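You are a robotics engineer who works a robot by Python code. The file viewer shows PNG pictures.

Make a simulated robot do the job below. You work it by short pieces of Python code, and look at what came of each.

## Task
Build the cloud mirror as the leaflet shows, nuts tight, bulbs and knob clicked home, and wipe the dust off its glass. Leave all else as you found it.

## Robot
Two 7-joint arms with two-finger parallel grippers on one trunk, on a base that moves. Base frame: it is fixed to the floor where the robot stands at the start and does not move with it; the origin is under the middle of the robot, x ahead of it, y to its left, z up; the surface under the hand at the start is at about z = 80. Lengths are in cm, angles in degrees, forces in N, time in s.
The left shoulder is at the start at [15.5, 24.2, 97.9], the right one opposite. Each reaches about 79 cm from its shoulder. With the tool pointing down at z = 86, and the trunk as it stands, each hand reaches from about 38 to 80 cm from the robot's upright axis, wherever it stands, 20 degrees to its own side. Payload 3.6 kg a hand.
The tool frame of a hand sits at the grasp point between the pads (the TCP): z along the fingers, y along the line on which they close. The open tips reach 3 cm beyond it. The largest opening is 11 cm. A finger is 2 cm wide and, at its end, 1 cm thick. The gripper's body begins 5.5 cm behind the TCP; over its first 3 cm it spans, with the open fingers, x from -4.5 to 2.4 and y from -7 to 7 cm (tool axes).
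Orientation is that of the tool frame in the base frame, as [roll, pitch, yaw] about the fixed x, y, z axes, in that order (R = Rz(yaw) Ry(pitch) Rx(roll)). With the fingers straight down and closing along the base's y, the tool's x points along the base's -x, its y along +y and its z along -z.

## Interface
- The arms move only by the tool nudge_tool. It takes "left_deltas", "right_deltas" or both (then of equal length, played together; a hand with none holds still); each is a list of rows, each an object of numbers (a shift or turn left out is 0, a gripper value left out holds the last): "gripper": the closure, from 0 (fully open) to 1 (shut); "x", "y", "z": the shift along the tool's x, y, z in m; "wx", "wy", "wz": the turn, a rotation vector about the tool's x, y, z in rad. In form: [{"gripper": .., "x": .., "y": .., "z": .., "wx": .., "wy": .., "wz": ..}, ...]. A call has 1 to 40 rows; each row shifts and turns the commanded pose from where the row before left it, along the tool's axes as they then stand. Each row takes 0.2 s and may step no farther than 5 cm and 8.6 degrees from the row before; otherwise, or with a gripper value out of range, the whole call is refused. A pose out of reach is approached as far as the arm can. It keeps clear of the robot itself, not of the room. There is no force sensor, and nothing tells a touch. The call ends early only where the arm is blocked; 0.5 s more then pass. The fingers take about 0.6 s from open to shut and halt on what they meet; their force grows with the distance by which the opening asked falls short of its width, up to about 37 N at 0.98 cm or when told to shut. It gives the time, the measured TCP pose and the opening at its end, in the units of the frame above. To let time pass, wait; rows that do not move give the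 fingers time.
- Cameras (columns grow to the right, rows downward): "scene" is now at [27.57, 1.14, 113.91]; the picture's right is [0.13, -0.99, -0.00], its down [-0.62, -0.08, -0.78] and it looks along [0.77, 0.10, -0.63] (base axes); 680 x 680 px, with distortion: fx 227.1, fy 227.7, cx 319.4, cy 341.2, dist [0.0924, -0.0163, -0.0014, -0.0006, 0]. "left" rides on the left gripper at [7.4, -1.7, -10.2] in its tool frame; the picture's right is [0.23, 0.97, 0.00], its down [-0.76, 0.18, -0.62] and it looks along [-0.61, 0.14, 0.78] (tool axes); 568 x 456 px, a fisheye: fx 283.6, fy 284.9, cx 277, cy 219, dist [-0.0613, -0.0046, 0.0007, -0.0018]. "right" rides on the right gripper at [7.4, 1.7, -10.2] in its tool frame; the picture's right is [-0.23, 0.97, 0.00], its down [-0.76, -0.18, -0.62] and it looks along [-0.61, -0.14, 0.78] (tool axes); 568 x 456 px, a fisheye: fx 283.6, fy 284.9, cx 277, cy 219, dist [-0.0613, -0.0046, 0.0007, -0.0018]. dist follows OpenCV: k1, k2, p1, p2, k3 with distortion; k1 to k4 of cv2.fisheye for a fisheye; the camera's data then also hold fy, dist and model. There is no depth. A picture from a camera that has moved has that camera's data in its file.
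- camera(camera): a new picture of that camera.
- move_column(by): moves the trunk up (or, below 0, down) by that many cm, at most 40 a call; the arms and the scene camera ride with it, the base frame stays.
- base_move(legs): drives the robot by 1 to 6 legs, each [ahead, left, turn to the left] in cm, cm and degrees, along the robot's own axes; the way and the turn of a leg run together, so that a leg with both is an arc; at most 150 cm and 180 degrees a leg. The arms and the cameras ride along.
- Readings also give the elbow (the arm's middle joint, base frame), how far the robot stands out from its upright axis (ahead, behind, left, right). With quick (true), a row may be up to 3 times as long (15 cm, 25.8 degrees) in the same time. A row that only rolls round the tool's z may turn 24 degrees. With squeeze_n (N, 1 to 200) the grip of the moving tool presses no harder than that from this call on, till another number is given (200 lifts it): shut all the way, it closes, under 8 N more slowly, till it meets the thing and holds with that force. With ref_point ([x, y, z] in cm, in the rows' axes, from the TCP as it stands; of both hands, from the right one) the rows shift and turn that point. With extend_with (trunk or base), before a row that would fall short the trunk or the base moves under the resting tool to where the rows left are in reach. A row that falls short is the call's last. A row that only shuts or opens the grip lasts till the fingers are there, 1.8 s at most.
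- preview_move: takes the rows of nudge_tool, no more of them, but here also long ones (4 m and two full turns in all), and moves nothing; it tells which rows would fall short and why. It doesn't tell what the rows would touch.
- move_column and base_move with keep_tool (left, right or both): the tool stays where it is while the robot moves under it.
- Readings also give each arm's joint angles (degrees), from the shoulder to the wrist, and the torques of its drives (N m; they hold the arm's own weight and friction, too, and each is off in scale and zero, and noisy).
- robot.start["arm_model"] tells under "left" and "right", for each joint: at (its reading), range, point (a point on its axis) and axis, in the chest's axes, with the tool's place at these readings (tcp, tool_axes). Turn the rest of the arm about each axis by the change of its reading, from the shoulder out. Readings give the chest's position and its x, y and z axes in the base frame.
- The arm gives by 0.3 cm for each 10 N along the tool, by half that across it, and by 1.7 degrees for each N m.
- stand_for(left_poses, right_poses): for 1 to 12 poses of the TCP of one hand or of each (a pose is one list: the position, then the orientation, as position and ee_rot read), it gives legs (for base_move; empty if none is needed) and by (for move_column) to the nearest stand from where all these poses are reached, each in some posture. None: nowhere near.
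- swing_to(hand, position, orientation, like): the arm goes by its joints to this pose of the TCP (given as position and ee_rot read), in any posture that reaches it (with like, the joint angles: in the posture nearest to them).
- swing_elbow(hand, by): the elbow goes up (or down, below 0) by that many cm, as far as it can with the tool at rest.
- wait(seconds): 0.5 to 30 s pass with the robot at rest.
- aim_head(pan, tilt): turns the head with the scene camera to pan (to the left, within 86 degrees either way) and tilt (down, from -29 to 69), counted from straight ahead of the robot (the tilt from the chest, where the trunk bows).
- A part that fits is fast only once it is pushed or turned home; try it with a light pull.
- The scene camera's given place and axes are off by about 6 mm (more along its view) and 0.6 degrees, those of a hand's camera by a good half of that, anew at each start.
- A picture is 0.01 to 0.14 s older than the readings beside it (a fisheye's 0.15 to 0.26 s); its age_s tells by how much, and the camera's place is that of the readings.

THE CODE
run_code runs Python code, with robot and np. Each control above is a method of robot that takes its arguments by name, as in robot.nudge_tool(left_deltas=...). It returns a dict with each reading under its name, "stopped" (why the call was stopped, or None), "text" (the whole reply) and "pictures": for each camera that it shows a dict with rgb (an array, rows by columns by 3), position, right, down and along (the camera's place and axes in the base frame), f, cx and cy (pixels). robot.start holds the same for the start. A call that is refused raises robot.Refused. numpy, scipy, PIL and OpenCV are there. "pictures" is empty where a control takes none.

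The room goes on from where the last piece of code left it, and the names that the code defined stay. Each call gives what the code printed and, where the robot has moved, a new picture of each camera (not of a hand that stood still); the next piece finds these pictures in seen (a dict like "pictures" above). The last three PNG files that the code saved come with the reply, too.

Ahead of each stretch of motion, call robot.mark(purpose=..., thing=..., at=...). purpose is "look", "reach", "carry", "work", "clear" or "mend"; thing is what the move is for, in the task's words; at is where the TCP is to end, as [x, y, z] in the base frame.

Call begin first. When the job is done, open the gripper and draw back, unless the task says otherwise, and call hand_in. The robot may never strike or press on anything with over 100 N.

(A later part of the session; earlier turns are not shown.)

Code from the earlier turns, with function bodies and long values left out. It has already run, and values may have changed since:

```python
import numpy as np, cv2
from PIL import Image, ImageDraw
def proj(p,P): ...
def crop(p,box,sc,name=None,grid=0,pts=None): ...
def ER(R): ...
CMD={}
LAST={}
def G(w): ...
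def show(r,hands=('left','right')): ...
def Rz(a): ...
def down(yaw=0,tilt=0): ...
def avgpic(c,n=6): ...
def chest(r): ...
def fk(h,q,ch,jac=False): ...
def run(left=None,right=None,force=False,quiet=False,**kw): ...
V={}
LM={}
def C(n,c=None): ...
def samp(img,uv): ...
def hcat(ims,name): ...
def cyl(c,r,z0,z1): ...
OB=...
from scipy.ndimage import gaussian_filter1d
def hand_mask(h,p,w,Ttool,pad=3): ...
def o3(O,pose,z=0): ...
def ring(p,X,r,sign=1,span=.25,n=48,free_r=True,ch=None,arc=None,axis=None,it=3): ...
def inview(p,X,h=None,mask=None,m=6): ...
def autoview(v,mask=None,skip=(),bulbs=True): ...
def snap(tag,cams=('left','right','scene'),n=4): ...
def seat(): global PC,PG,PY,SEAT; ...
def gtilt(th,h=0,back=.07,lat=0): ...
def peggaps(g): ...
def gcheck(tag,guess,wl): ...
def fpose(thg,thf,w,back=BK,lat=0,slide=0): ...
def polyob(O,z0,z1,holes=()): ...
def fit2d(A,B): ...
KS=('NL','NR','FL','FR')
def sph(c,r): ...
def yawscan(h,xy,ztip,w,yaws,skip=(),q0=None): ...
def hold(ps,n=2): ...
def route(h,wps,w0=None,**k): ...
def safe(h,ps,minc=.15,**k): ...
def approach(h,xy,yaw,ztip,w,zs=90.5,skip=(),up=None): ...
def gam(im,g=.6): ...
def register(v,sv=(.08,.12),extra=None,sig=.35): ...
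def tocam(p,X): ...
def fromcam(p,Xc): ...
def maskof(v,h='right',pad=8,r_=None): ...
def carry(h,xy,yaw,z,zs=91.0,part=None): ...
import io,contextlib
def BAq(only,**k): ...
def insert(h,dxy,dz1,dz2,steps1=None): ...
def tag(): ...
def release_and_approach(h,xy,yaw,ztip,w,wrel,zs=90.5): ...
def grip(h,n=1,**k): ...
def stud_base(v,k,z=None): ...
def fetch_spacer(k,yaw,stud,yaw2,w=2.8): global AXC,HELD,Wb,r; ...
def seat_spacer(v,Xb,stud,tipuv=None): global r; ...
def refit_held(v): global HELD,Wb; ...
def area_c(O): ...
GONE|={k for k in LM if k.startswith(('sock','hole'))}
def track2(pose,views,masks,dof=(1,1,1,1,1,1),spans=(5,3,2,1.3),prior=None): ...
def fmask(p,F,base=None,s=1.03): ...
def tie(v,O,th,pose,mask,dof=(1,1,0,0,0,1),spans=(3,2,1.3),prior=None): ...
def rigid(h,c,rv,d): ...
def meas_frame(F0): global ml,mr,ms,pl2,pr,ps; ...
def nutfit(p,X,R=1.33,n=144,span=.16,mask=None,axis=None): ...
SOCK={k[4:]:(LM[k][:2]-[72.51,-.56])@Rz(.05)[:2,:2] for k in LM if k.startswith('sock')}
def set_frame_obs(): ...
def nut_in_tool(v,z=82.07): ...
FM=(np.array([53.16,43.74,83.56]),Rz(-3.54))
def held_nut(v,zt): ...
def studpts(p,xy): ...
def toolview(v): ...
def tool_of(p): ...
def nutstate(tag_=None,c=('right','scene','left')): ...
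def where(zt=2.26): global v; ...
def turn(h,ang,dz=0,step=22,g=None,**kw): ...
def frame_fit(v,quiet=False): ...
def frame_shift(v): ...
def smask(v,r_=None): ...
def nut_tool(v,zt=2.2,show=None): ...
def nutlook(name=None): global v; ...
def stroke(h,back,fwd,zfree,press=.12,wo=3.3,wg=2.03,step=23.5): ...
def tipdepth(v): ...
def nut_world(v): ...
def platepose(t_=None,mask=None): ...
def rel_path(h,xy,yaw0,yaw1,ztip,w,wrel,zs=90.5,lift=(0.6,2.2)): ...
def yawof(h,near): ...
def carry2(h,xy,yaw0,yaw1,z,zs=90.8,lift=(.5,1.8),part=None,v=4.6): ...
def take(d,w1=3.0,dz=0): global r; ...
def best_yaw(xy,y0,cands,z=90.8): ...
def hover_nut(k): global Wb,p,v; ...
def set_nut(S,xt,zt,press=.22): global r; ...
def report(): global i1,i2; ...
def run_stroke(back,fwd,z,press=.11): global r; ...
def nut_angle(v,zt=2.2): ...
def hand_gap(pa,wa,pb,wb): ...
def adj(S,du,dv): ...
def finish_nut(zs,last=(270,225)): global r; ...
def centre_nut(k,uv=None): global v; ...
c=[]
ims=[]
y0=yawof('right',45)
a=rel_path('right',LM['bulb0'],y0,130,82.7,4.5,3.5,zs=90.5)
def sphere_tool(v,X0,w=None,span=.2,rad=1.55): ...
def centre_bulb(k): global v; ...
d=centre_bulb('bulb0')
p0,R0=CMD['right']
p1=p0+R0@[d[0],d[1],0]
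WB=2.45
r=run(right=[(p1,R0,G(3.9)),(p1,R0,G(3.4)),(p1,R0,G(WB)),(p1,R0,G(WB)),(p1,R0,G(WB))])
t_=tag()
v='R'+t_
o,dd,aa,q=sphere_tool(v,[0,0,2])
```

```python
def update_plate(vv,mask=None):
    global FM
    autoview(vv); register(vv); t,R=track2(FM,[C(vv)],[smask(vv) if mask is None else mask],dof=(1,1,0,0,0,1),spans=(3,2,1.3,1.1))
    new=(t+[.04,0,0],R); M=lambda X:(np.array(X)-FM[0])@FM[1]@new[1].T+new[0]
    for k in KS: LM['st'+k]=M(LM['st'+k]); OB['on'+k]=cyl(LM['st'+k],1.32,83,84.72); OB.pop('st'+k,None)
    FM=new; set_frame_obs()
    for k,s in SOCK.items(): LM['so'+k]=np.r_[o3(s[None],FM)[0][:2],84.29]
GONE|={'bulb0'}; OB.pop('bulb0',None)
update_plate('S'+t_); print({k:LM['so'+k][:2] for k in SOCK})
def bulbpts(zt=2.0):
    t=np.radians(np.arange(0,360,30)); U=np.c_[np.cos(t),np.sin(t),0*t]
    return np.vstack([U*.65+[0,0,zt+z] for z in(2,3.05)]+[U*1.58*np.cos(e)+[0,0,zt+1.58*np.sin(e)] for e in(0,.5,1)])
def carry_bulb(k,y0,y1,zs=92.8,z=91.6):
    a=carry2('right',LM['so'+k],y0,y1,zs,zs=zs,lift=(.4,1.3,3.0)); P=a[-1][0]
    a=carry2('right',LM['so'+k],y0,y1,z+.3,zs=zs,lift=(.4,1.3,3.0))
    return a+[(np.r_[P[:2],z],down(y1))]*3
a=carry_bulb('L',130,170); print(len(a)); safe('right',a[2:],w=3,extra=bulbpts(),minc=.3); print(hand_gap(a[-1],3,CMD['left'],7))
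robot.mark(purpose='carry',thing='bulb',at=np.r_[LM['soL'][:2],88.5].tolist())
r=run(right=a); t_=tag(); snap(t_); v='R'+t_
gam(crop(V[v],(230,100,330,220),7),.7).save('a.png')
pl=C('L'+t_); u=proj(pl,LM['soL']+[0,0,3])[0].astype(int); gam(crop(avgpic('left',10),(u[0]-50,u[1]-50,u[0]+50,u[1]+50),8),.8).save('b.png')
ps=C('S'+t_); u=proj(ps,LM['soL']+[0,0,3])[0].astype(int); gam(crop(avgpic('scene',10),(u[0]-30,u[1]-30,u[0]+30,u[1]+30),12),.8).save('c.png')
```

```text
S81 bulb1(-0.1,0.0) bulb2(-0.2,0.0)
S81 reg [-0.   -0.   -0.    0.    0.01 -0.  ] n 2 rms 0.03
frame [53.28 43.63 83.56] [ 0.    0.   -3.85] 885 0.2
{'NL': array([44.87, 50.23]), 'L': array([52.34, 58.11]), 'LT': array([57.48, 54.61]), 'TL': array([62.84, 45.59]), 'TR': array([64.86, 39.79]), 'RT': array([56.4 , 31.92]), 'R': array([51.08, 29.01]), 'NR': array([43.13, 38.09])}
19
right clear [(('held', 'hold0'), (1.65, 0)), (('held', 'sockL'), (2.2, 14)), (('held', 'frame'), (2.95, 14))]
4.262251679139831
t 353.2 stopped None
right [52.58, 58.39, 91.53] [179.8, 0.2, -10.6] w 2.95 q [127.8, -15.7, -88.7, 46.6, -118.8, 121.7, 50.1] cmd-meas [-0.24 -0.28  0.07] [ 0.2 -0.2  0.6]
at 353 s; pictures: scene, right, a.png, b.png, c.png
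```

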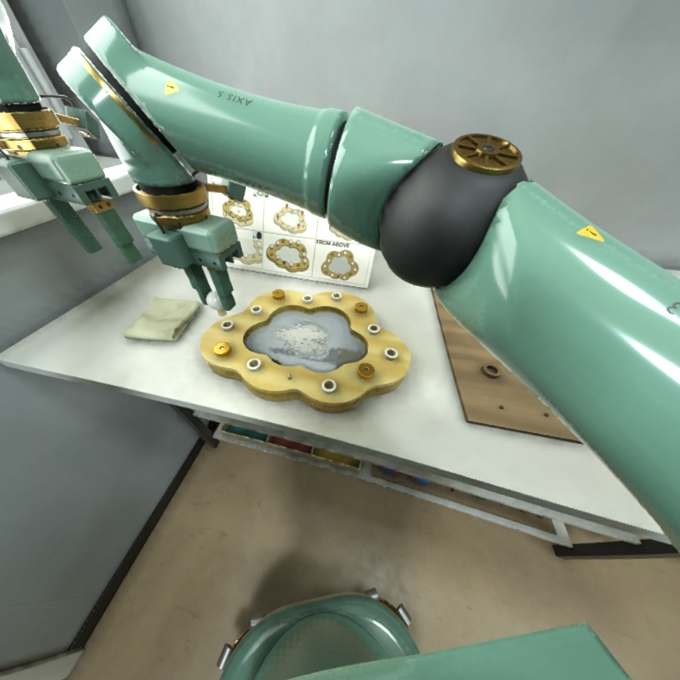

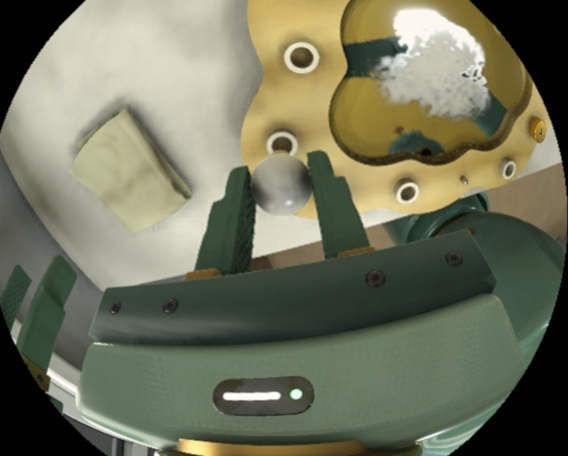

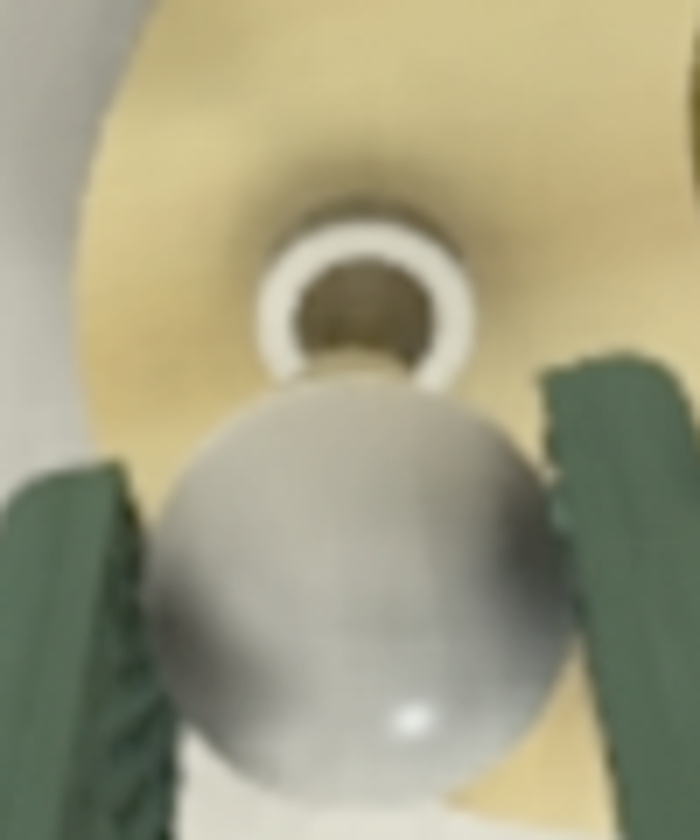

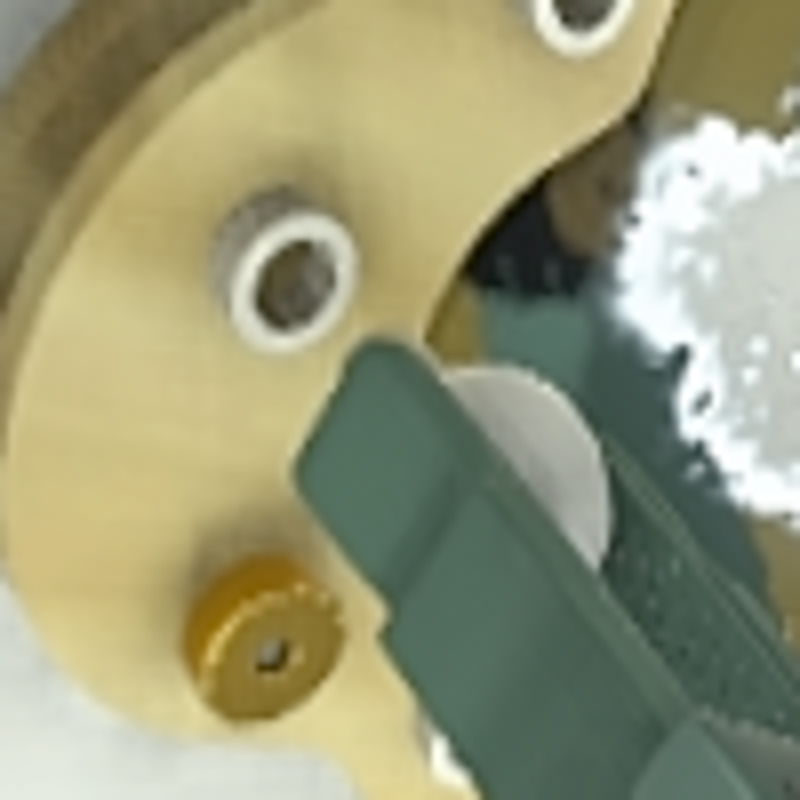

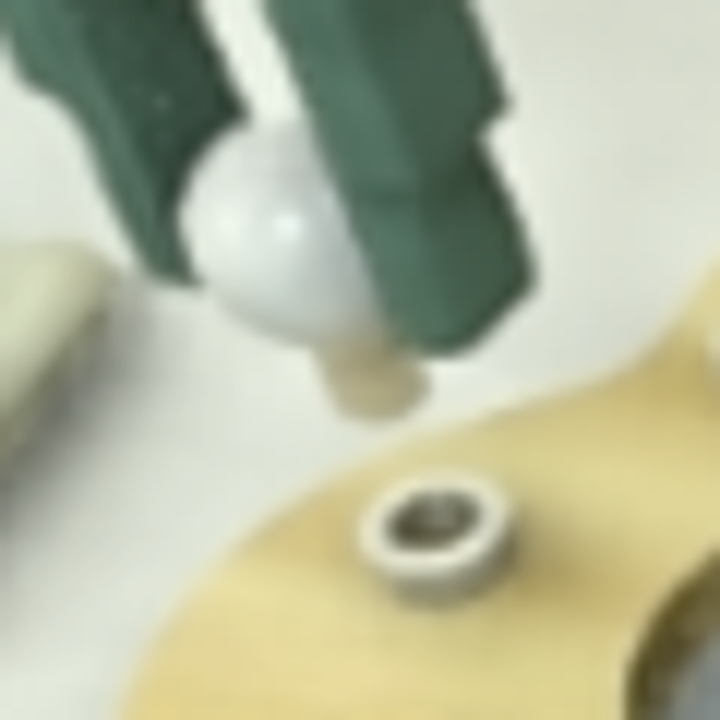

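```python
q=toolview(v); p=C(V[v]); T=tool_of(p); s,yw=frame_fit(v)
o,dd,aa,qq=sphere_tool(v,[0,0,2]); print(o+dd*(2-o[2])/dd[2],o+dd*1.58/np.sin(aa),qq)
def own_socket(v,k,s,yw):
    p=C(V[v]); T=tool_of(p); S=(LM['so'+k]-T[0])@Rz(yw).T+T[0]+s; d=p['position']-S; a=np.degrees(np.arctan2(d[1],d[0]))
    Xs,rs,q1=ring(p,S,.69,span=.15,arc=(a-105,a+105),free_r=False); Xo,ro,q2=ring(p,S,1.042,sign=-1,span=.12,arc=(a-110,a+110),free_r=False,ch=lambda im:im[...,2])
    print('socket by others',S,'bore',Xs-S,q1,'rim',Xo-S,q2); return (Xs+Xo)/2
S=own_socket(v,'L',s,yw)
P=avgpic('right',12); q2=dict(q); q2['rgb']=P['rgb']
for L in(2.7,2.9,3.1):
    print(L,ring(q2,[0,0,2+L],.62,sign=-1,span=.2,arc=(-35,60),n=30,free_r=False))
t=np.radians(np.arange(0,360,15)); U=np.c_[np.cos(t),np.sin(t),0*t]
ims=[gam(crop(P,(265,135,300,165),18,pts=pts),.7) for pts in(None,proj(q,np.array([0,0,4.9])+.62*U))]; hcat(ims,'a.png')
Tm=(T[0]-s,T[1]); autoview('S'+t_); register('S'+t_); ps=C('S'+t_); u=proj(ps,LM['soL']+[0,0,3])[0].astype(int)
cen=Tm[0]+Tm[1]@[0,0,2]; dv=(cen-ps['position'])/np.linalg.norm(cen-ps['position']); e1=np.cross(dv,[0,0,1]); e1/=np.linalg.norm(e1); e2=np.cross(dv,e1)
pts=np.vstack([proj(ps,(np.array([0,0,4.9])+.62*U)@Tm[1].T+Tm[0]),proj(ps,LM['soL']+1.04*U),proj(ps,cen+1.58*(U[:,:1]*e1+U[:,1:2]*e2))])
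gam(crop(avgpic('scene',14),(u[0]-20,u[1]-25,u[0]+20,u[1]+22),18,pts=pts),.8).save('c.png')
```

```text
R82 sockets ['NL', 'L', 'LT', 'NR'] shift [-0.02  0.18 -0.17 -0.07] res 0.1
[-0.03 -0.01  2.  ] [-0.03 -0.01  1.99] (44, 0.27)
socket by others [52.32 58.29 84.12] bore [0.02 0.01 0.  ] (48, 0.012) rim [0.01 0.   0.  ] (48, 0.006)
2.7 (array([0.03, 0.  , 4.7 ]), np.float64(0.62), (30, 0.007))
2.9 (array([-0.06, -0.01,  4.9 ]), np.float64(0.62), (30, 0.007))
3.1 (array([-0.15, -0.03,  5.1 ]), np.float64(0.62), (30, 0.007))
S82
at 353 s; pictures: a.png, c.png
```

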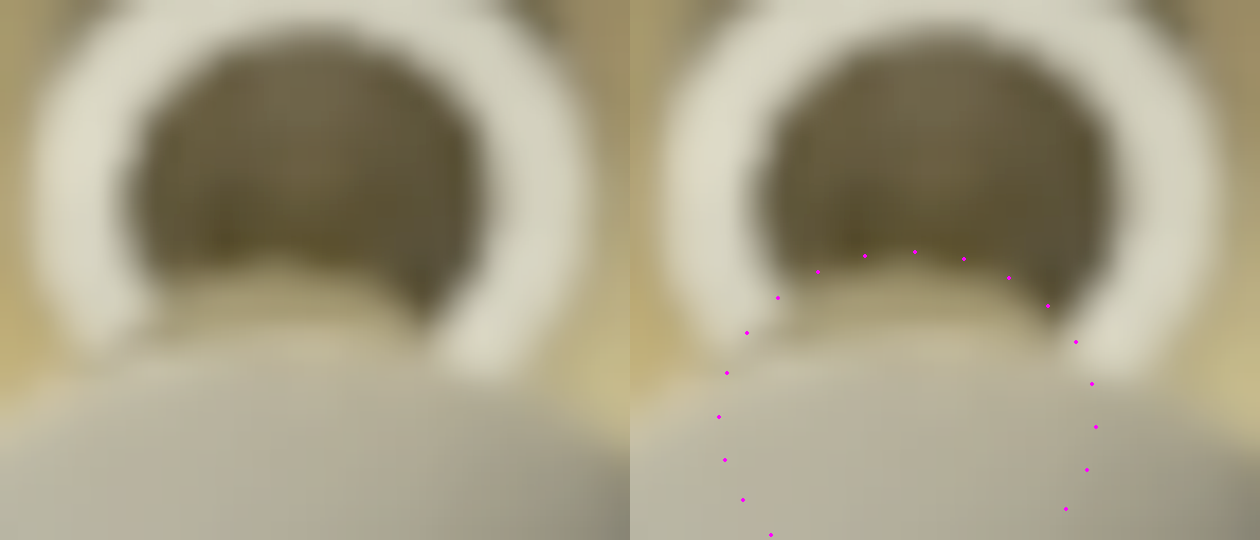

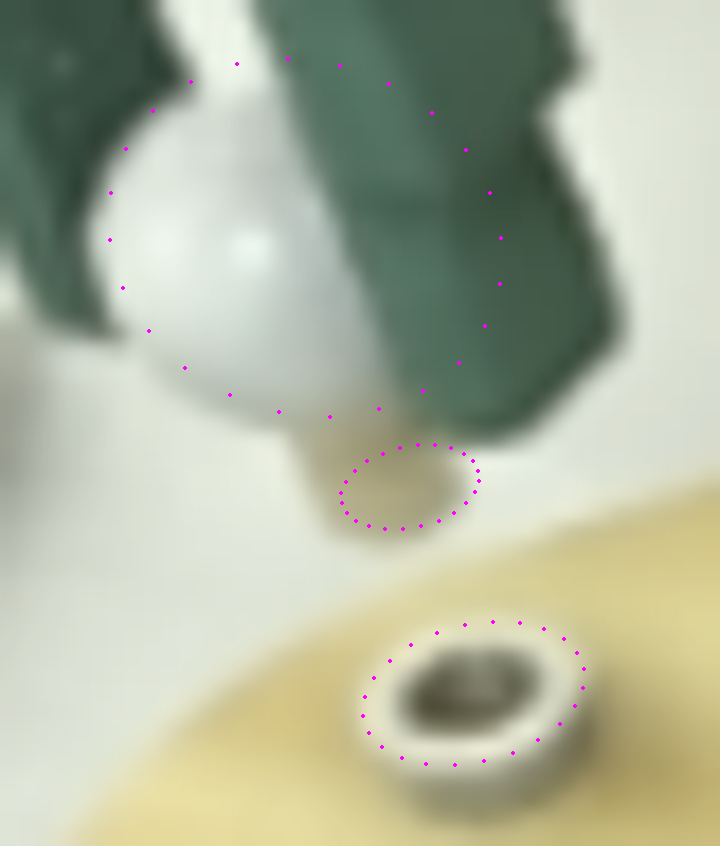

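```python
r=robot.wait(seconds=.5); LAST.update(r); t_=tag(); snap(t_,n=10); v='R'+t_; show(r,['right'])
q=toolview(v); p=C(V[v]); T=tool_of(p); s,yw=frame_fit(v); S=own_socket(v,'L',s,yw); print(T[0],'bulb-socket',T[0]+T[1]@[-.03,0,2]-S)
# left camera: tie to the sockets, then look at the right hand's fingers
pl=C('L'+t_); A=[];B=[]
for k in('L','LT','TL'):
    Xs,rs,q1=ring(pl,LM['so'+k],.69,span=.3); Xo,ro,q2=ring(pl,Xs,1.045,sign=-1,span=.15,ch=lambda im:im[...,2]); print(k,Xs-LM['so'+k],Xo-LM['so'+k],q1,q2)
    if k=='L': sl=(Xs+Xo)/2-LM['so'+k]
Tm=(T[0]-s+sl,T[1]); cen=Tm[0]+Tm[1]@[-.03,0,2]; dv=(cen-pl['position'])/np.linalg.norm(cen-pl['position']); e1=np.cross(dv,[0,0,1]); e1/=np.linalg.norm(e1); e2=np.cross(dv,e1)
fing=np.array([[x,-(2.95/2+1),z] for x in(-1,1) for z in(3,2,1,0)])
pts=np.vstack([proj(pl,LM['soL']+sl+1.04*U),proj(pl,cen+1.58*(U[:,:1]*e1+U[:,1:2]*e2)),proj(pl,fing@Tm[1].T+Tm[0]),proj(pl,(fing*[1,-1,1])@Tm[1].T+Tm[0])])
u=proj(pl,LM['soL']+[0,0,3])[0].astype(int); gam(crop(pl,(u[0]-30,u[1]-32,u[0]+35,u[1]+33),13,pts=pts),.8).save('b.png')
ps=C('S'+t_); Xo,ro,q2=ring(ps,LM['soL'],.69,span=.3); print('scene',Xo-LM['soL'],ro,q2)
Tm=(T[0]-s,T[1]); cen=Tm[0]+Tm[1]@[-.03,0,2]; dv=(cen-ps['position'])/np.linalg.norm(cen-ps['position']); e1=np.cross(dv,[0,0,1]); e1/=np.linalg.norm(e1); e2=np.cross(dv,e1)
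pts=np.vstack([proj(ps,(np.array([-.03,0,4.85])+.62*U)@Tm[1].T+Tm[0]),proj(ps,LM['soL']+1.04*U),proj(ps,cen+1.58*(U[:,:1]*e1+U[:,1:2]*e2))]); u=proj(ps,LM['soL']+[0,0,3])[0].astype(int)
gam(crop(ps,(u[0]-20,u[1]-25,u[0]+20,u[1]+22),18,pts=pts),.8).save('c.png')
```

```text
t 353.7 stopped None
right [52.58, 58.38, 91.54] [179.8, 0.2, -10.6] w 2.95 q [127.8, -15.7, -88.7, 46.6, -118.7, 121.7, 50.1] cmd-meas [-0.24 -0.27  0.06] [ 0.2 -0.2  0.6]
R83 sockets ['NL', 'L', 'LT', 'NR'] shift [ 0.03  0.14 -0.18 -0.06] res 0.15
socket by others [52.36 58.25 84.11] bore [0.01 0.   0.  ] (48, 0.008) rim [0.01 0.   0.  ] (48, 0.004)
[52.65 58.32 91.42] bulb-socket [0.24 0.08 5.31]
L [-0.08  0.02  0.  ] [-0.06  0.04  0.  ] (48, 0.015) (48, 0.009)
LT [-0.11  0.02  0.  ] [-0.11  0.05  0.  ] (48, 0.008) (48, 0.014)
TL [-0.09  0.02  0.  ] [-0.12  0.04  0.  ] (48, 0.012) (48, 0.023)
scene [-0.    0.02  0.  ] 0.6535240485888955 (48, 0.008)
at 354 s; pictures: scene, b.png, c.png
```

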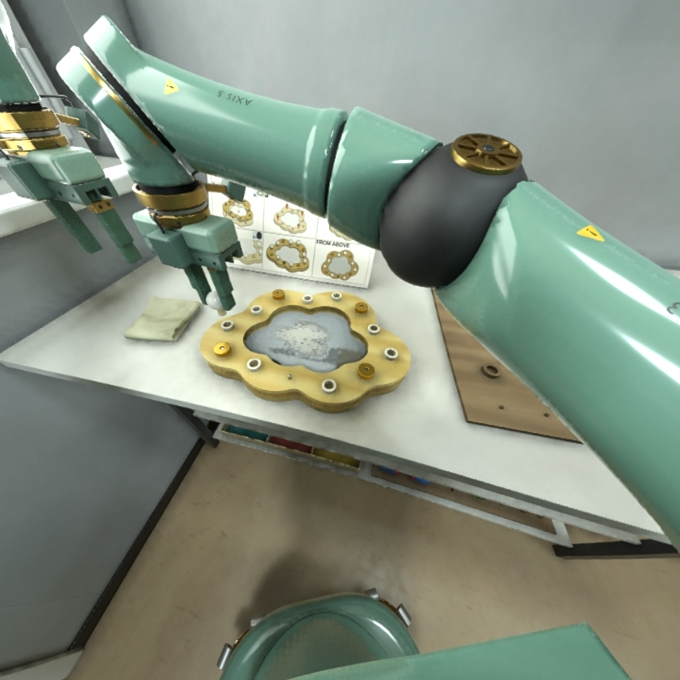

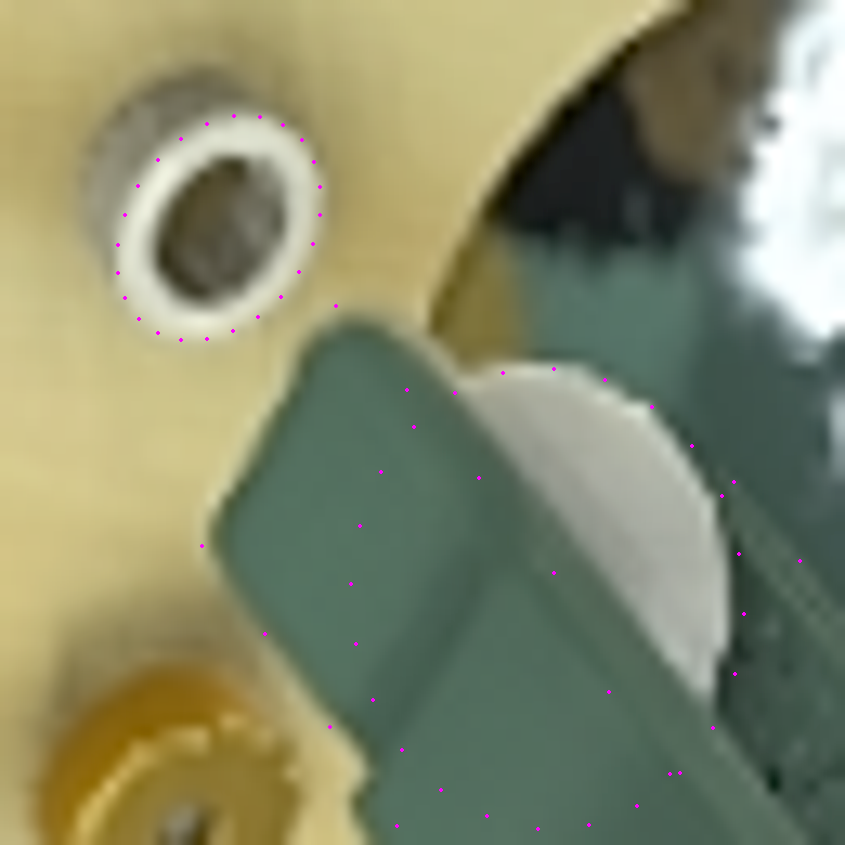

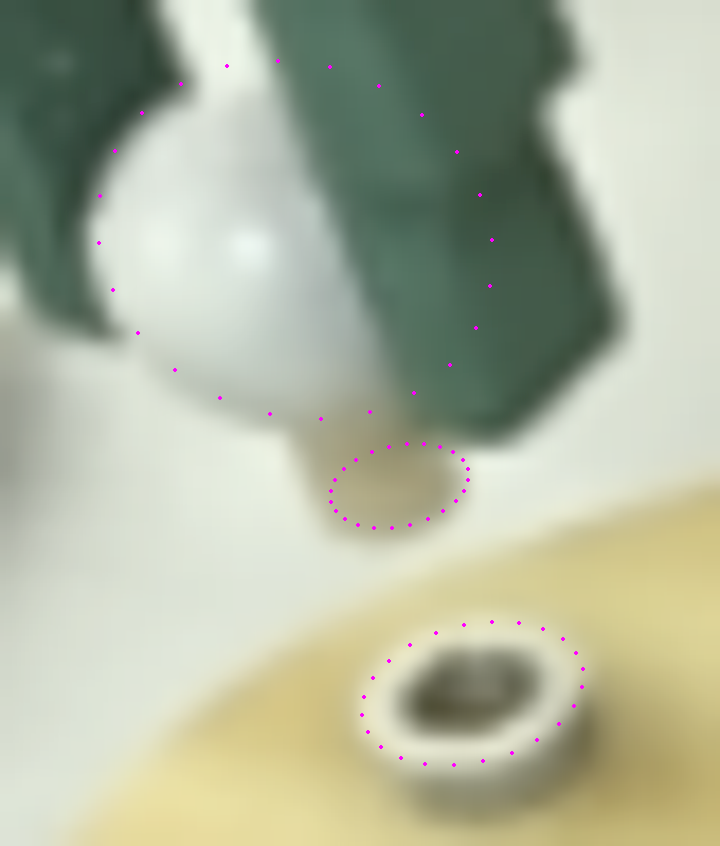

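```python
def bulb_state(k,cen=None):
    global v,T,s,yw
    t_=tag(); snap(t_,('right','scene')); v='R'+t_; T=tool_of(C(V[v])); s,yw=frame_fit(v)
    o,dd,aa,qq=sphere_tool(v,[0,0,2]); c=o+dd*(-.02-o[0])/dd[0] if cen is None else cen
    W=T[0]+T[1]@c-s; print(v,'bulb in tool',c,'(size says %.2f)'%(o+dd*1.58/np.sin(aa))[2],'centre - socket',W-LM['so'+k],'tq',r['right_joint torques'],'z err %.2f'%(r['right_position'][2]-CMD['right'][0][2])); return W
p0,R0=CMD['right']; d=np.array([-.21,-.11])
r=run(right=hold([(p0+np.r_[d,-2.78*x],R0) for x in(.2,.5,.72,.86,1)],2)); bulb_state('L')
ps=C('S'+v[1:]); u=proj(ps,LM['soL']+[0,0,2])[0].astype(int); gam(crop(ps,(u[0]-20,u[1]-25,u[0]+20,u[1]+22),16),.8).save('c.png')
```

```text
t 355.2 stopped None
right [52.35, 58.21, 88.79] [179.8, 0.1, -10.7] w 2.95 q [124.4, -14.2, -88.7, 50.9, -119.7, 118.6, 54.2] cmd-meas [-0.22 -0.21  0.03] [ 0.2 -0.1  0.7]
R84 sockets ['NL', 'LT'] shift [-0.08  0.16 -0.12  0.11] res 0.05
R84 bulb in tool [-0.02  0.02  1.97] (size says 1.92) centre - socket [ 0.08 -0.03  2.54] tq [15.57, 2.79, 6.4, -0.56, 0.26, -0.06, -0.05] z err -0.03
at 355 s; pictures: scene, right, c.png
```

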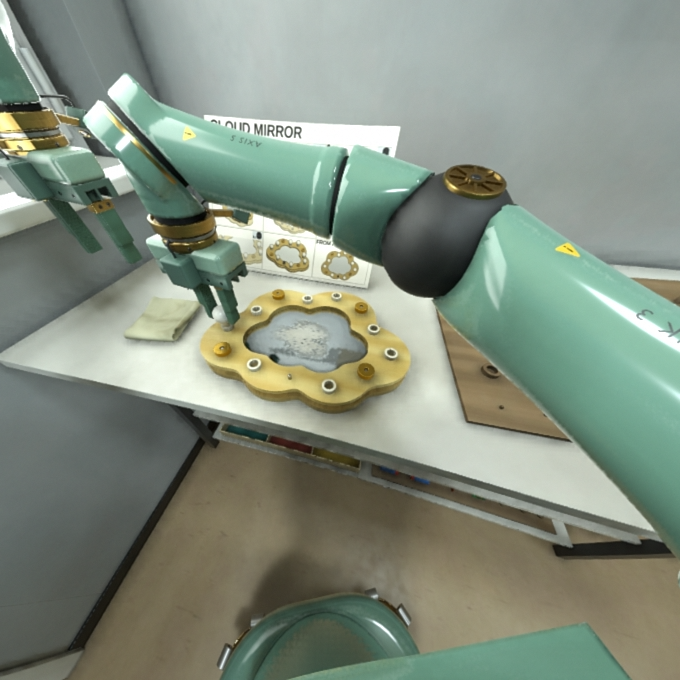

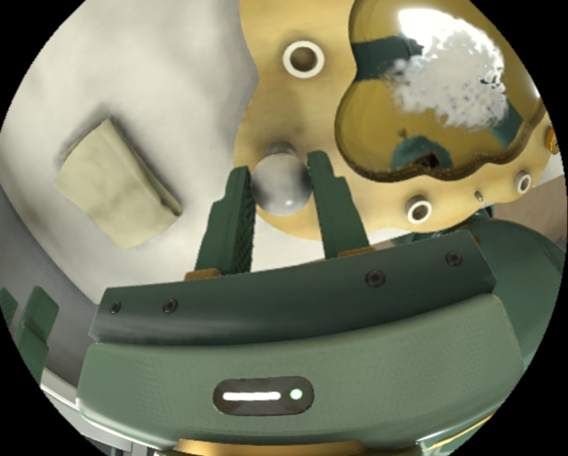

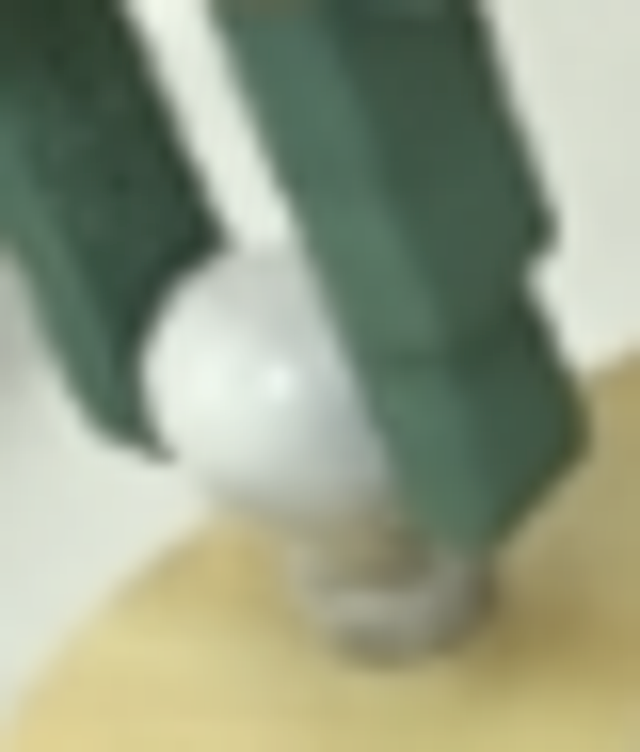

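```python
robot.mark(purpose='work',thing='bulb',at=np.r_[LM['soL'][:2],88.2].tolist())
p0,R0=CMD['right']
r=run(right=hold([(p0+[-.03,0,-z],R0) for z in(.3,.6)],2),quiet=True); bulb_state('L');
```

```text
R85 sockets ['NL', 'LT'] shift [-0.03  0.04  0.03  0.07] res 0.0
R85 bulb in tool [-0.02  0.01  1.95] (size says 1.96) centre - socket [ 0.11 -0.04  2.28] tq [12.0, 1.57, 4.42, 0.71, 0.55, 0.19, -0.01] z err 0.22
at 356 s; pictures: scene
```

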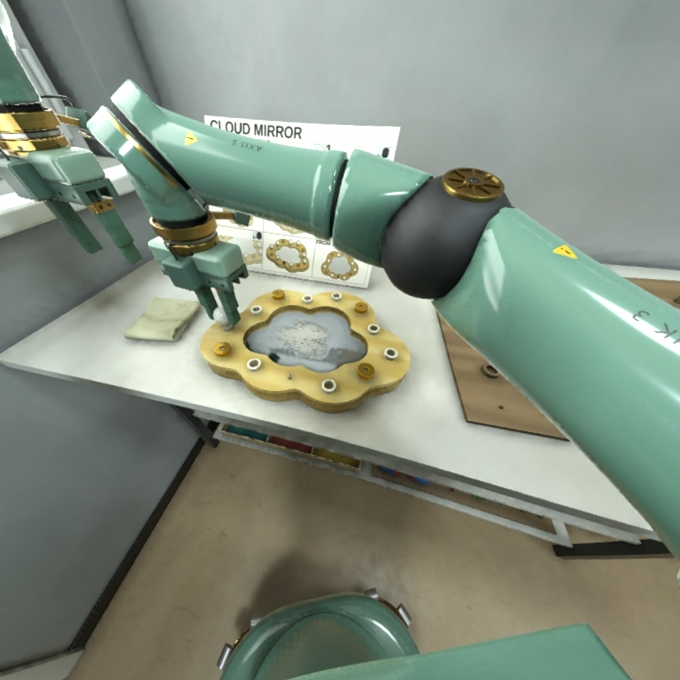

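```python
p0,R0=CMD['right']
r=run(right=hold([(p0+[0,0,-z],R0) for z in(.2,.4)],2),quiet=True); bulb_state('L'); print(r['right_position'],r['right_joint angles'],r['right_grip_width'])
```

```text
R86 sockets ['NL', 'LT'] shift [ 0.12  0.17 -0.19  0.01] res 0.075
R86 bulb in tool [-0.02  0.01  1.94] (size says 1.94) centre - socket [ 0.1  -0.04  2.26] tq [8.66, 0.74, 2.46, 0.7, 0.73, 0.46, 0.01] z err 0.61
[52.47, 58.28, 88.43] [123.9, -14.0, -88.7, 51.4, -119.9, 117.9, 54.7] 2.95
at 357 s; pictures: scene
```

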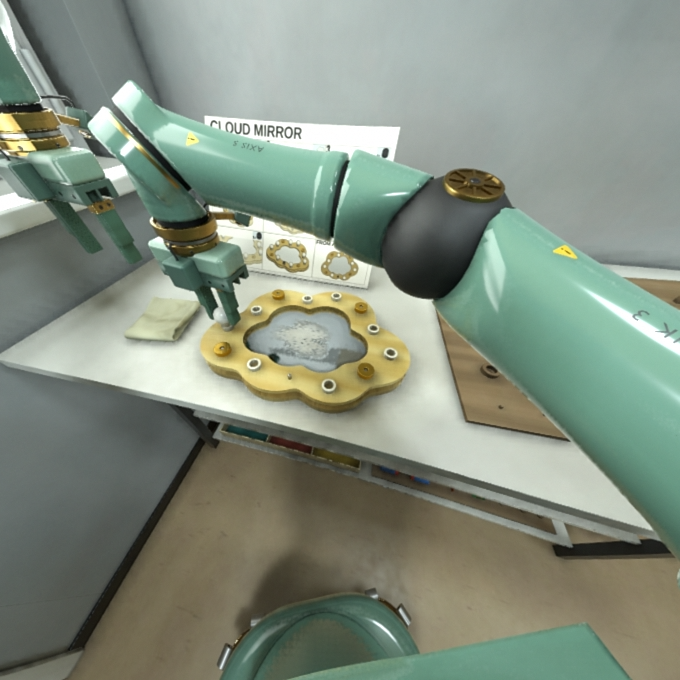

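```python
p0,R0=CMD['right']
r=run(right=hold([(np.r_[p0[:2],z],R0) for z in(88.3,88.6,88.8)],2),quiet=True); bulb_state('L'); print(r['right_position'],r['right_joint angles'],r['right_grip_width'])
track2(FM,[C('S'+v[1:])],[smask('S'+v[1:])],spans=(3,2,1.3,1.1));
```

```text
R87 sockets ['NL', 'LT'] shift [-0.04  0.22 -0.04 -0.14] res 0.025
R87 bulb in tool [-0.02  0.01  1.94] (size says 1.96) centre - socket [ 0.11 -0.03  2.26] tq [18.22, 2.54, 8.11, -1.47, 0.21, -0.26, -0.02] z err -0.37
[52.48, 58.29, 88.43] [124.1, -14.0, -88.7, 51.5, -119.7, 118.1, 54.7] 2.95
frame [53.27 43.64 83.56] [-0.09  0.2  -3.9 ] 881 0.19
at 358 s; pictures: scene
```

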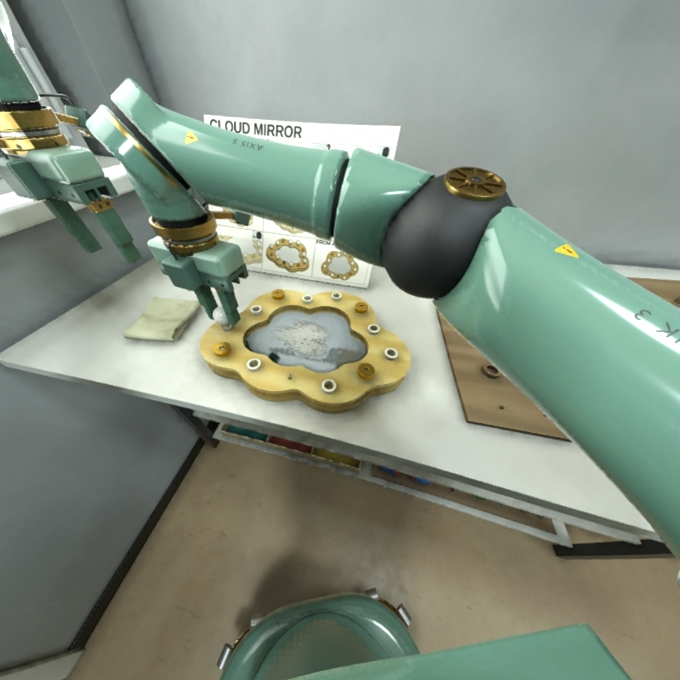

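```python
def force_est(t1,t0,r_=None,h='right'):
    r_=r_ or r; P,T_,pts,J=fk(h,r_[h+'_joint angles'],chest(r_),True); Jv=J[:3]/100
    F=np.linalg.lstsq(Jv.T,np.array(t1)-np.array(t0),rcond=None)[0]; return F,Jv[2]
free=[15.57,2.79,6.4,-.56,.26,-.06,-.05]
for nm,tq in(('first stop',[12.0,1.57,4.42,.71,.55,.19,-.01]),('press',[8.66,.74,2.46,.7,.73,.46,.01]),('pull',[18.22,2.54,8.11,-1.47,.21,-.26,-.02])):
    print(nm,*force_est(tq,free))
pl=C('L83'); a0=np.degrees(np.arctan2(*(pl['position']-LM['soLT'])[1::-1]))
for k in('LT','TL'):
    Xo,ro,q2=ring(pl,LM['so'+k],1.045,sign=-1,span=.25,ch=lambda im:im[...,2])
    for hgt in(.5,.6,.7,.8,.9):
        Xb,rb,qb=ring(pl,Xo-[0,0,hgt],1.045,sign=1,span=.2,arc=(a0-55,a0+55),free_r=False,ch=lambda im:im[...,0]-im[...,2]); print(k,hgt,(Xb-Xo)[:2],qb,end=' | ')
    print()
```

```text
first stop [-2.26 -1.41 -8.1 ] [ 0.43  0.07  0.23 -0.05  0.    0.   -0.  ]
press [ -2.5   -1.57 -15.95] [ 0.43  0.07  0.23 -0.05  0.    0.   -0.  ]
pull [0.95 3.41 5.82] [ 0.43  0.07  0.23 -0.05  0.    0.   -0.  ]
LT 0.5 [0.08 0.23] (48, 0.015) | LT 0.6 [0.05 0.14] (48, 0.014) | LT 0.7 [0.03 0.04] (48, 0.013) | LT 0.8 [ 0.   -0.05] (48, 0.013) | LT 0.9 [-0.02 -0.14] (48, 0.013) | 
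TL 0.5 [-0.04  0.39] (48, 0.019) | TL 0.6 [-0.04  0.26] (48, 0.02) | TL 0.7 [-0.04  0.13] (48, 0.02) | TL 0.8 [-0.04 -0.  ] (48, 0.021) | TL 0.9 [-0.05 -0.13] (48, 0.019) |
at 358 s; pictures: none, as the robot has not moved
```

```python
p0,R0=CMD['right']
r=run(right=hold([(np.r_[p0[:2],z],R0,G(2.1)) for z in(88.4,87.9,87.5,87.25)],2),quiet=True); bulb_state('L'); print(r['right_position'],r['right_joint angles'],r['right_grip_width'],force_est(r['right_joint torques'],free)[0])
```

```text
!! off target right clock: 359.4
left_position: [55.91, 75.91, 95.96]
left_ee_rot: [179.8, -0.2, -9.7]
left_grip_width: 6.96
left_joint angles: [146.6, 27.7, -125.0, 60.9, -91.3, 110.6, -39.4]
left_joint torques: [12.87, -1.87, 3.63, -2.28, 0.03, 0.0, -0.07]
left_elbow: [26.94, 76.69, 112.81]
right_position: [52.41, 58.16, 88.32]
right_ee_rot: [-179.5, -0.2, -10.6]
right_grip_width: 2.96
right_joint angles: [123.6, -
R88 sockets ['NL', 'LT'] shift [ 0.03  0.08 -0.25 -0.08] res 0.1
R88 bulb in tool [-0.02  0.    1.87] (size says 1.85) centre - socket [ 0.08 -0.02  2.22] tq [3.98, -0.83, 0.37, 1.7, 0.96, 0.71, 0.06] z err 1.07
[52.41, 58.16, 88.32] [123.6, -13.6, -88.6, 52.2, -119.9, 117.2, 55.4] 2.96 [ -4.32  -1.27 -26.23]
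at 359 s; pictures: scene
```

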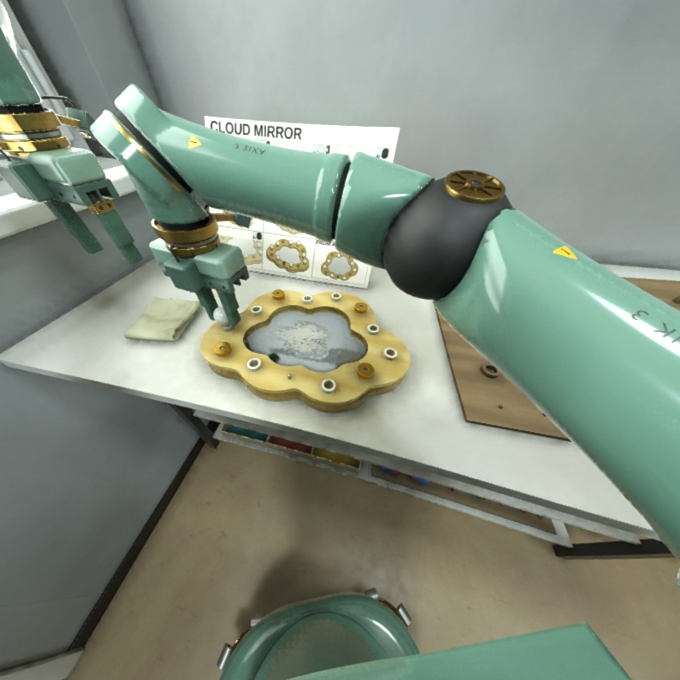

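```python
p0,R0=CMD['right']
r=run(right=hold([(np.r_[p0[:2],z],R0) for z in(88.0,88.5,88.75)],2),quiet=True); W=bulb_state('L'); print(force_est(r['right_joint torques'],free)[0])
def mounted(k):
    GONE.add('so'+k); OB['in'+k]=sph(LM['so'+k]+[0,0,2.25],1.6)
def next_bulb(n,y1,zs=91.0,w=4.6,extra_lift=(.8,2.4)):
    global r
    k='bulb%d'%n; y0=yawof('right',180)
    a=rel_path('right',LM[k],y0,y1,82.72,w,4.2,zs=zs,lift=extra_lift); print(len(a)); safe('right',a[3:],minc=.3)
    robot.mark(purpose='reach',thing='bulb',at=np.r_[LM[k][:2],85.7].tolist())
    r=run(right=a); return centre_bulb(k)
if W[2]-84.29<2.35:
    mounted('L'); d=next_bulb(1,175)
```

```text
R89 sockets ['NL', 'LT'] shift [ 0.08  0.07 -0.11  0.  ] res 0.05
R89 bulb in tool [-0.02 -0.    1.83] (size says 1.80) centre - socket [0.04 0.01 2.61] tq [14.96, 2.93, 6.27, -0.29, 0.26, 0.12, -0.01] z err -0.09
[-0.56 -1.3  -0.96]
at 361 s; pictures: scene, right
```

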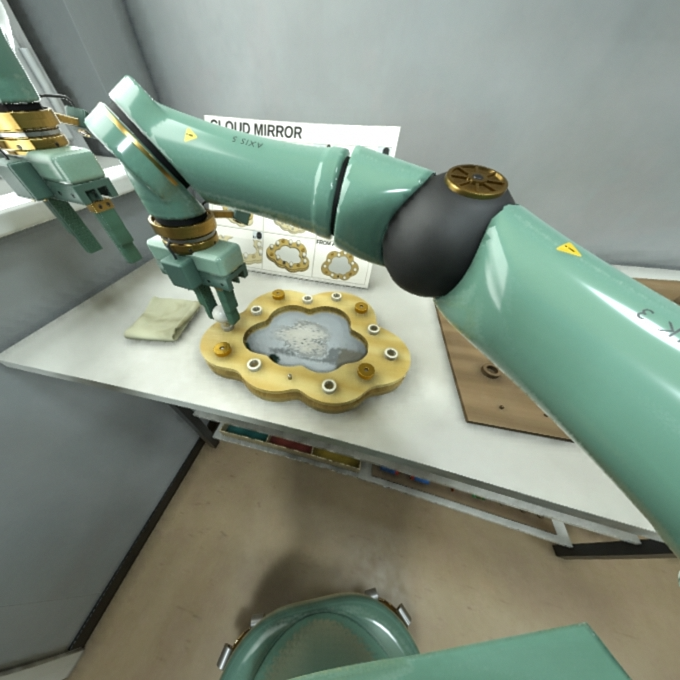

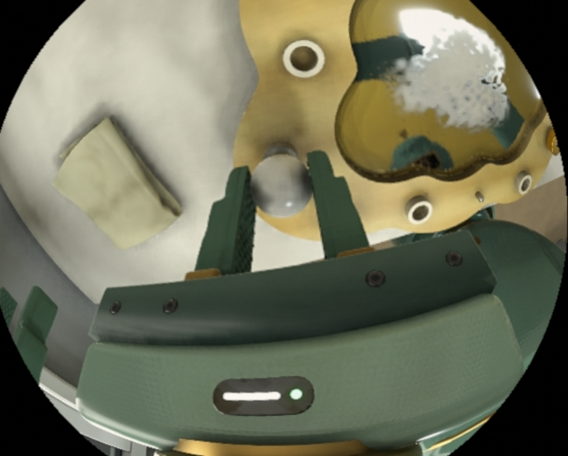

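```python
robot.mark(purpose='mend',thing='bulb',at=np.r_[LM['soL'][:2],88.2].tolist())
free=np.mean([free,r['right_joint torques']],0)
p0,R0=CMD['right']; LOG=[]
def step(z,n=2,xy=None,k='L',g=None):
    global r
    p0,R0=CMD['right']; P=np.r_[p0[:2] if xy is None else xy,z]
    r=run(right=hold([(P,R0)+(() if g is None else (g,))],n),quiet=True)
    b=io.StringIO()
    with contextlib.redirect_stdout(b): W=bulb_state(k)
    F=force_est(r['right_joint torques'],free)[0]; print('cmd %.2f'%z,'read %.2f'%r['right_position'][2],'centre-socket',W-LM['so'+k],'F',F.round(1),b.getvalue().split('bulb in tool')[1][:38]); LOG.append((z,W-LM['so'+k],F))
r=run(right=hold([(p0+[0,0,.6],R0)],1),quiet=True)
for z in(88.7,88.5,88.35,88.2,88.05,87.9,87.7): step(z)
```

```text
cmd 88.70 read 88.62 centre-socket [ 0.06 -0.04  2.52] F [-0.5  0.5 -0.2]  [-0.02  0.    1.83] (size says 1.79) 
cmd 88.50 read 88.44 centre-socket [ 0.04 -0.02  2.33] F [-0.6 -0.2 -0.2]  [-0.02  0.    1.83] (size says 1.79) 
cmd 88.35 read 88.30 centre-socket [ 0.07 -0.03  2.25] F [-1.4  0.3 -2.7]  [-0.02  0.01  1.82] (size says 1.77) 
cmd 88.20 read 88.30 centre-socket [ 0.08 -0.02  2.2 ] F [-1.  -1.6 -6.3]  [-0.02  0.    1.83] (size says 1.77) 
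cmd 88.05 read 88.30 centre-socket [ 0.08 -0.02  2.21] F [-0.9  1.4 -8.6]  [-0.02  0.01  1.83] (size says 1.76) 
cmd 87.90 read 88.30 centre-socket [ 0.08 -0.03  2.21] F [ -2.   -1.7 -12.8]  [-0.02  0.    1.83] (size says 1.78) 
cmd 87.70 read 88.30 centre-socket [ 0.08 -0.02  2.22] F [ -2.3  -3.1 -17.9]  [-0.02 -0.    1.84] (size says 1.79)
at 367 s; pictures: scene, right
```

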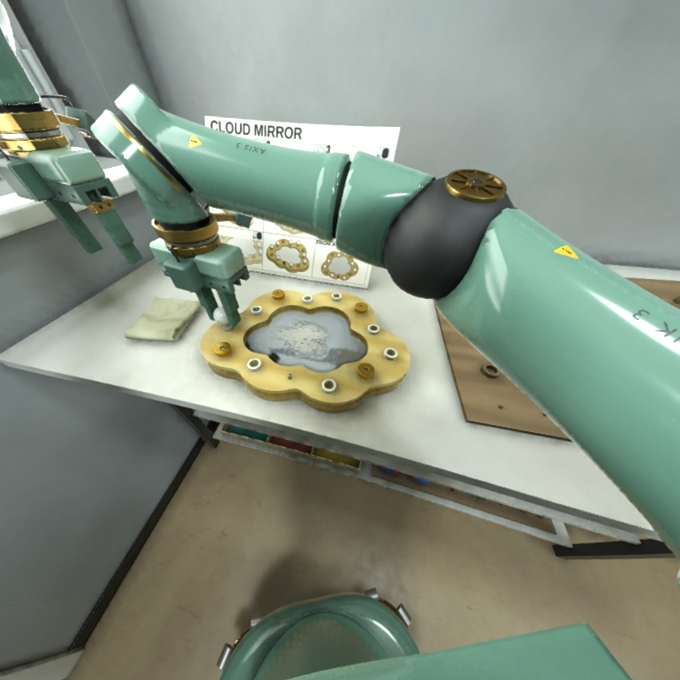

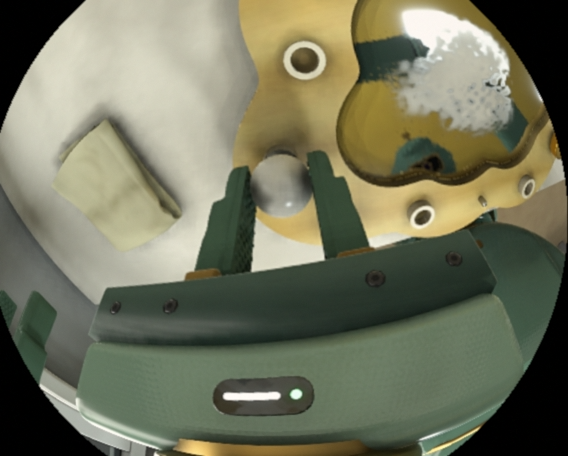

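```python
robot.mark(purpose='work',thing='bulb',at=np.r_[LM['soL'][:2],88.3].tolist())
for z in(88.48,88.58): step(z)
```

```text
cmd 88.48 read 88.30 centre-socket [ 0.08 -0.03  2.2 ] F [-0.2 -2.4  1.1]  [-0.02  0.01  1.83] (size says 1.77) 
cmd 88.58 read 88.30 centre-socket [ 0.08 -0.03  2.2 ] F [ 1.3 -0.6  4.3]  [-0.02  0.01  1.83] (size says 1.76)
at 368 s; pictures: scene
```

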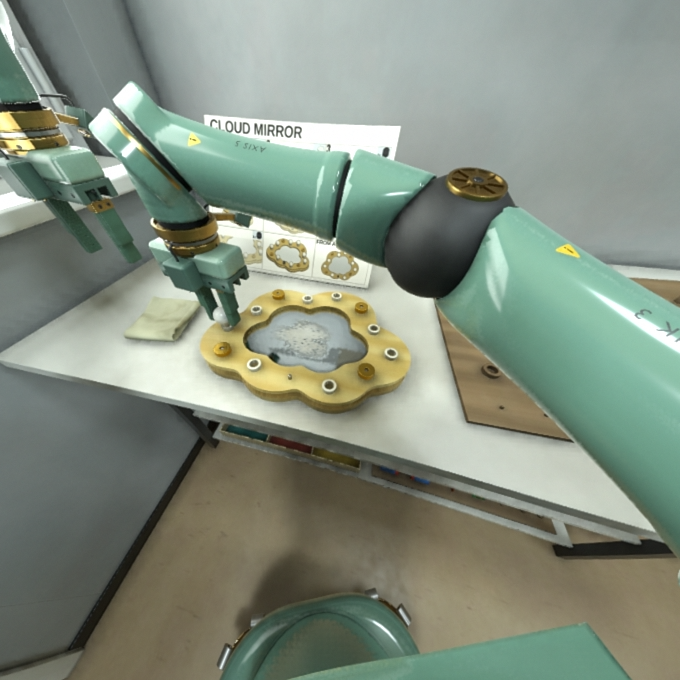

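```python
for vv in('R82','R83'):
    T=tool_of(C(V[vv])); s,yw=frame_fit(vv,True); print(T[0]+T[1]@[-.03,0,2]-s-LM['soL'],ER(T[1]))
mounted('L')
def next_bulb(n,y1,zs=91.0,w=4.6,down_=.12):
    global r
    k='bulb%d'%n if isinstance(n,int) else n; y0=yawof('right',180); sv=CMD['right']; CMD['right']=[sv[0]-[0,0,down_],sv[1]]
    a=rel_path('right',LM[k],y0,y1,82.72,w,4.2,zs=zs,lift=(.8,2.4)); CMD['right']=sv; print(len(a)); safe('right',a[3:],minc=.3)
    robot.mark(purpose='reach',thing='bulb',at=np.r_[LM[k][:2],85.7].tolist())
    r=run(right=a); return centre_bulb(k)
d=next_bulb(1,175)
ps=C('S'+v[1:]); u=proj(ps,LM['soL']+[0,0,2])[0].astype(int); gam(crop(ps,(u[0]-20,u[1]-22,u[0]+20,u[1]+22),14,pts=proj(ps,LM['soL']+[[0,0,0],[0,0,2.1]])),.9).save('c.png')
```

```text
[0.3  0.04 5.3 ] [179.98   0.12 -10.67]
[0.26 0.08 5.32] [179.98   0.11 -10.68]
22
right clear [(('tip', 'bulb1'), (0.73, 16)), (('tip', 'inL'), (0.76, 0)), (('finger', 'bulb1'), (1.02, 17))]
t 372.7 stopped None
right [52.64, 5.79, 85.73] [179.9, 0.0, -5.4] w 4.58 q [130.1, 87.5, -94.1, 127.8, -124.9, 125.3, 20.3] cmd-meas [ 0.26 -0.26 -0.01] [ 0.1 -0.   0.4]
R99 map says [0.27 0.2  1.92] on ray at map depth [0.29 0.14 1.92] by size [0.42 0.16 1.72] radius at map depth 1.577 (78, 0.12)
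at 373 s; pictures: scene, right, c.png
```

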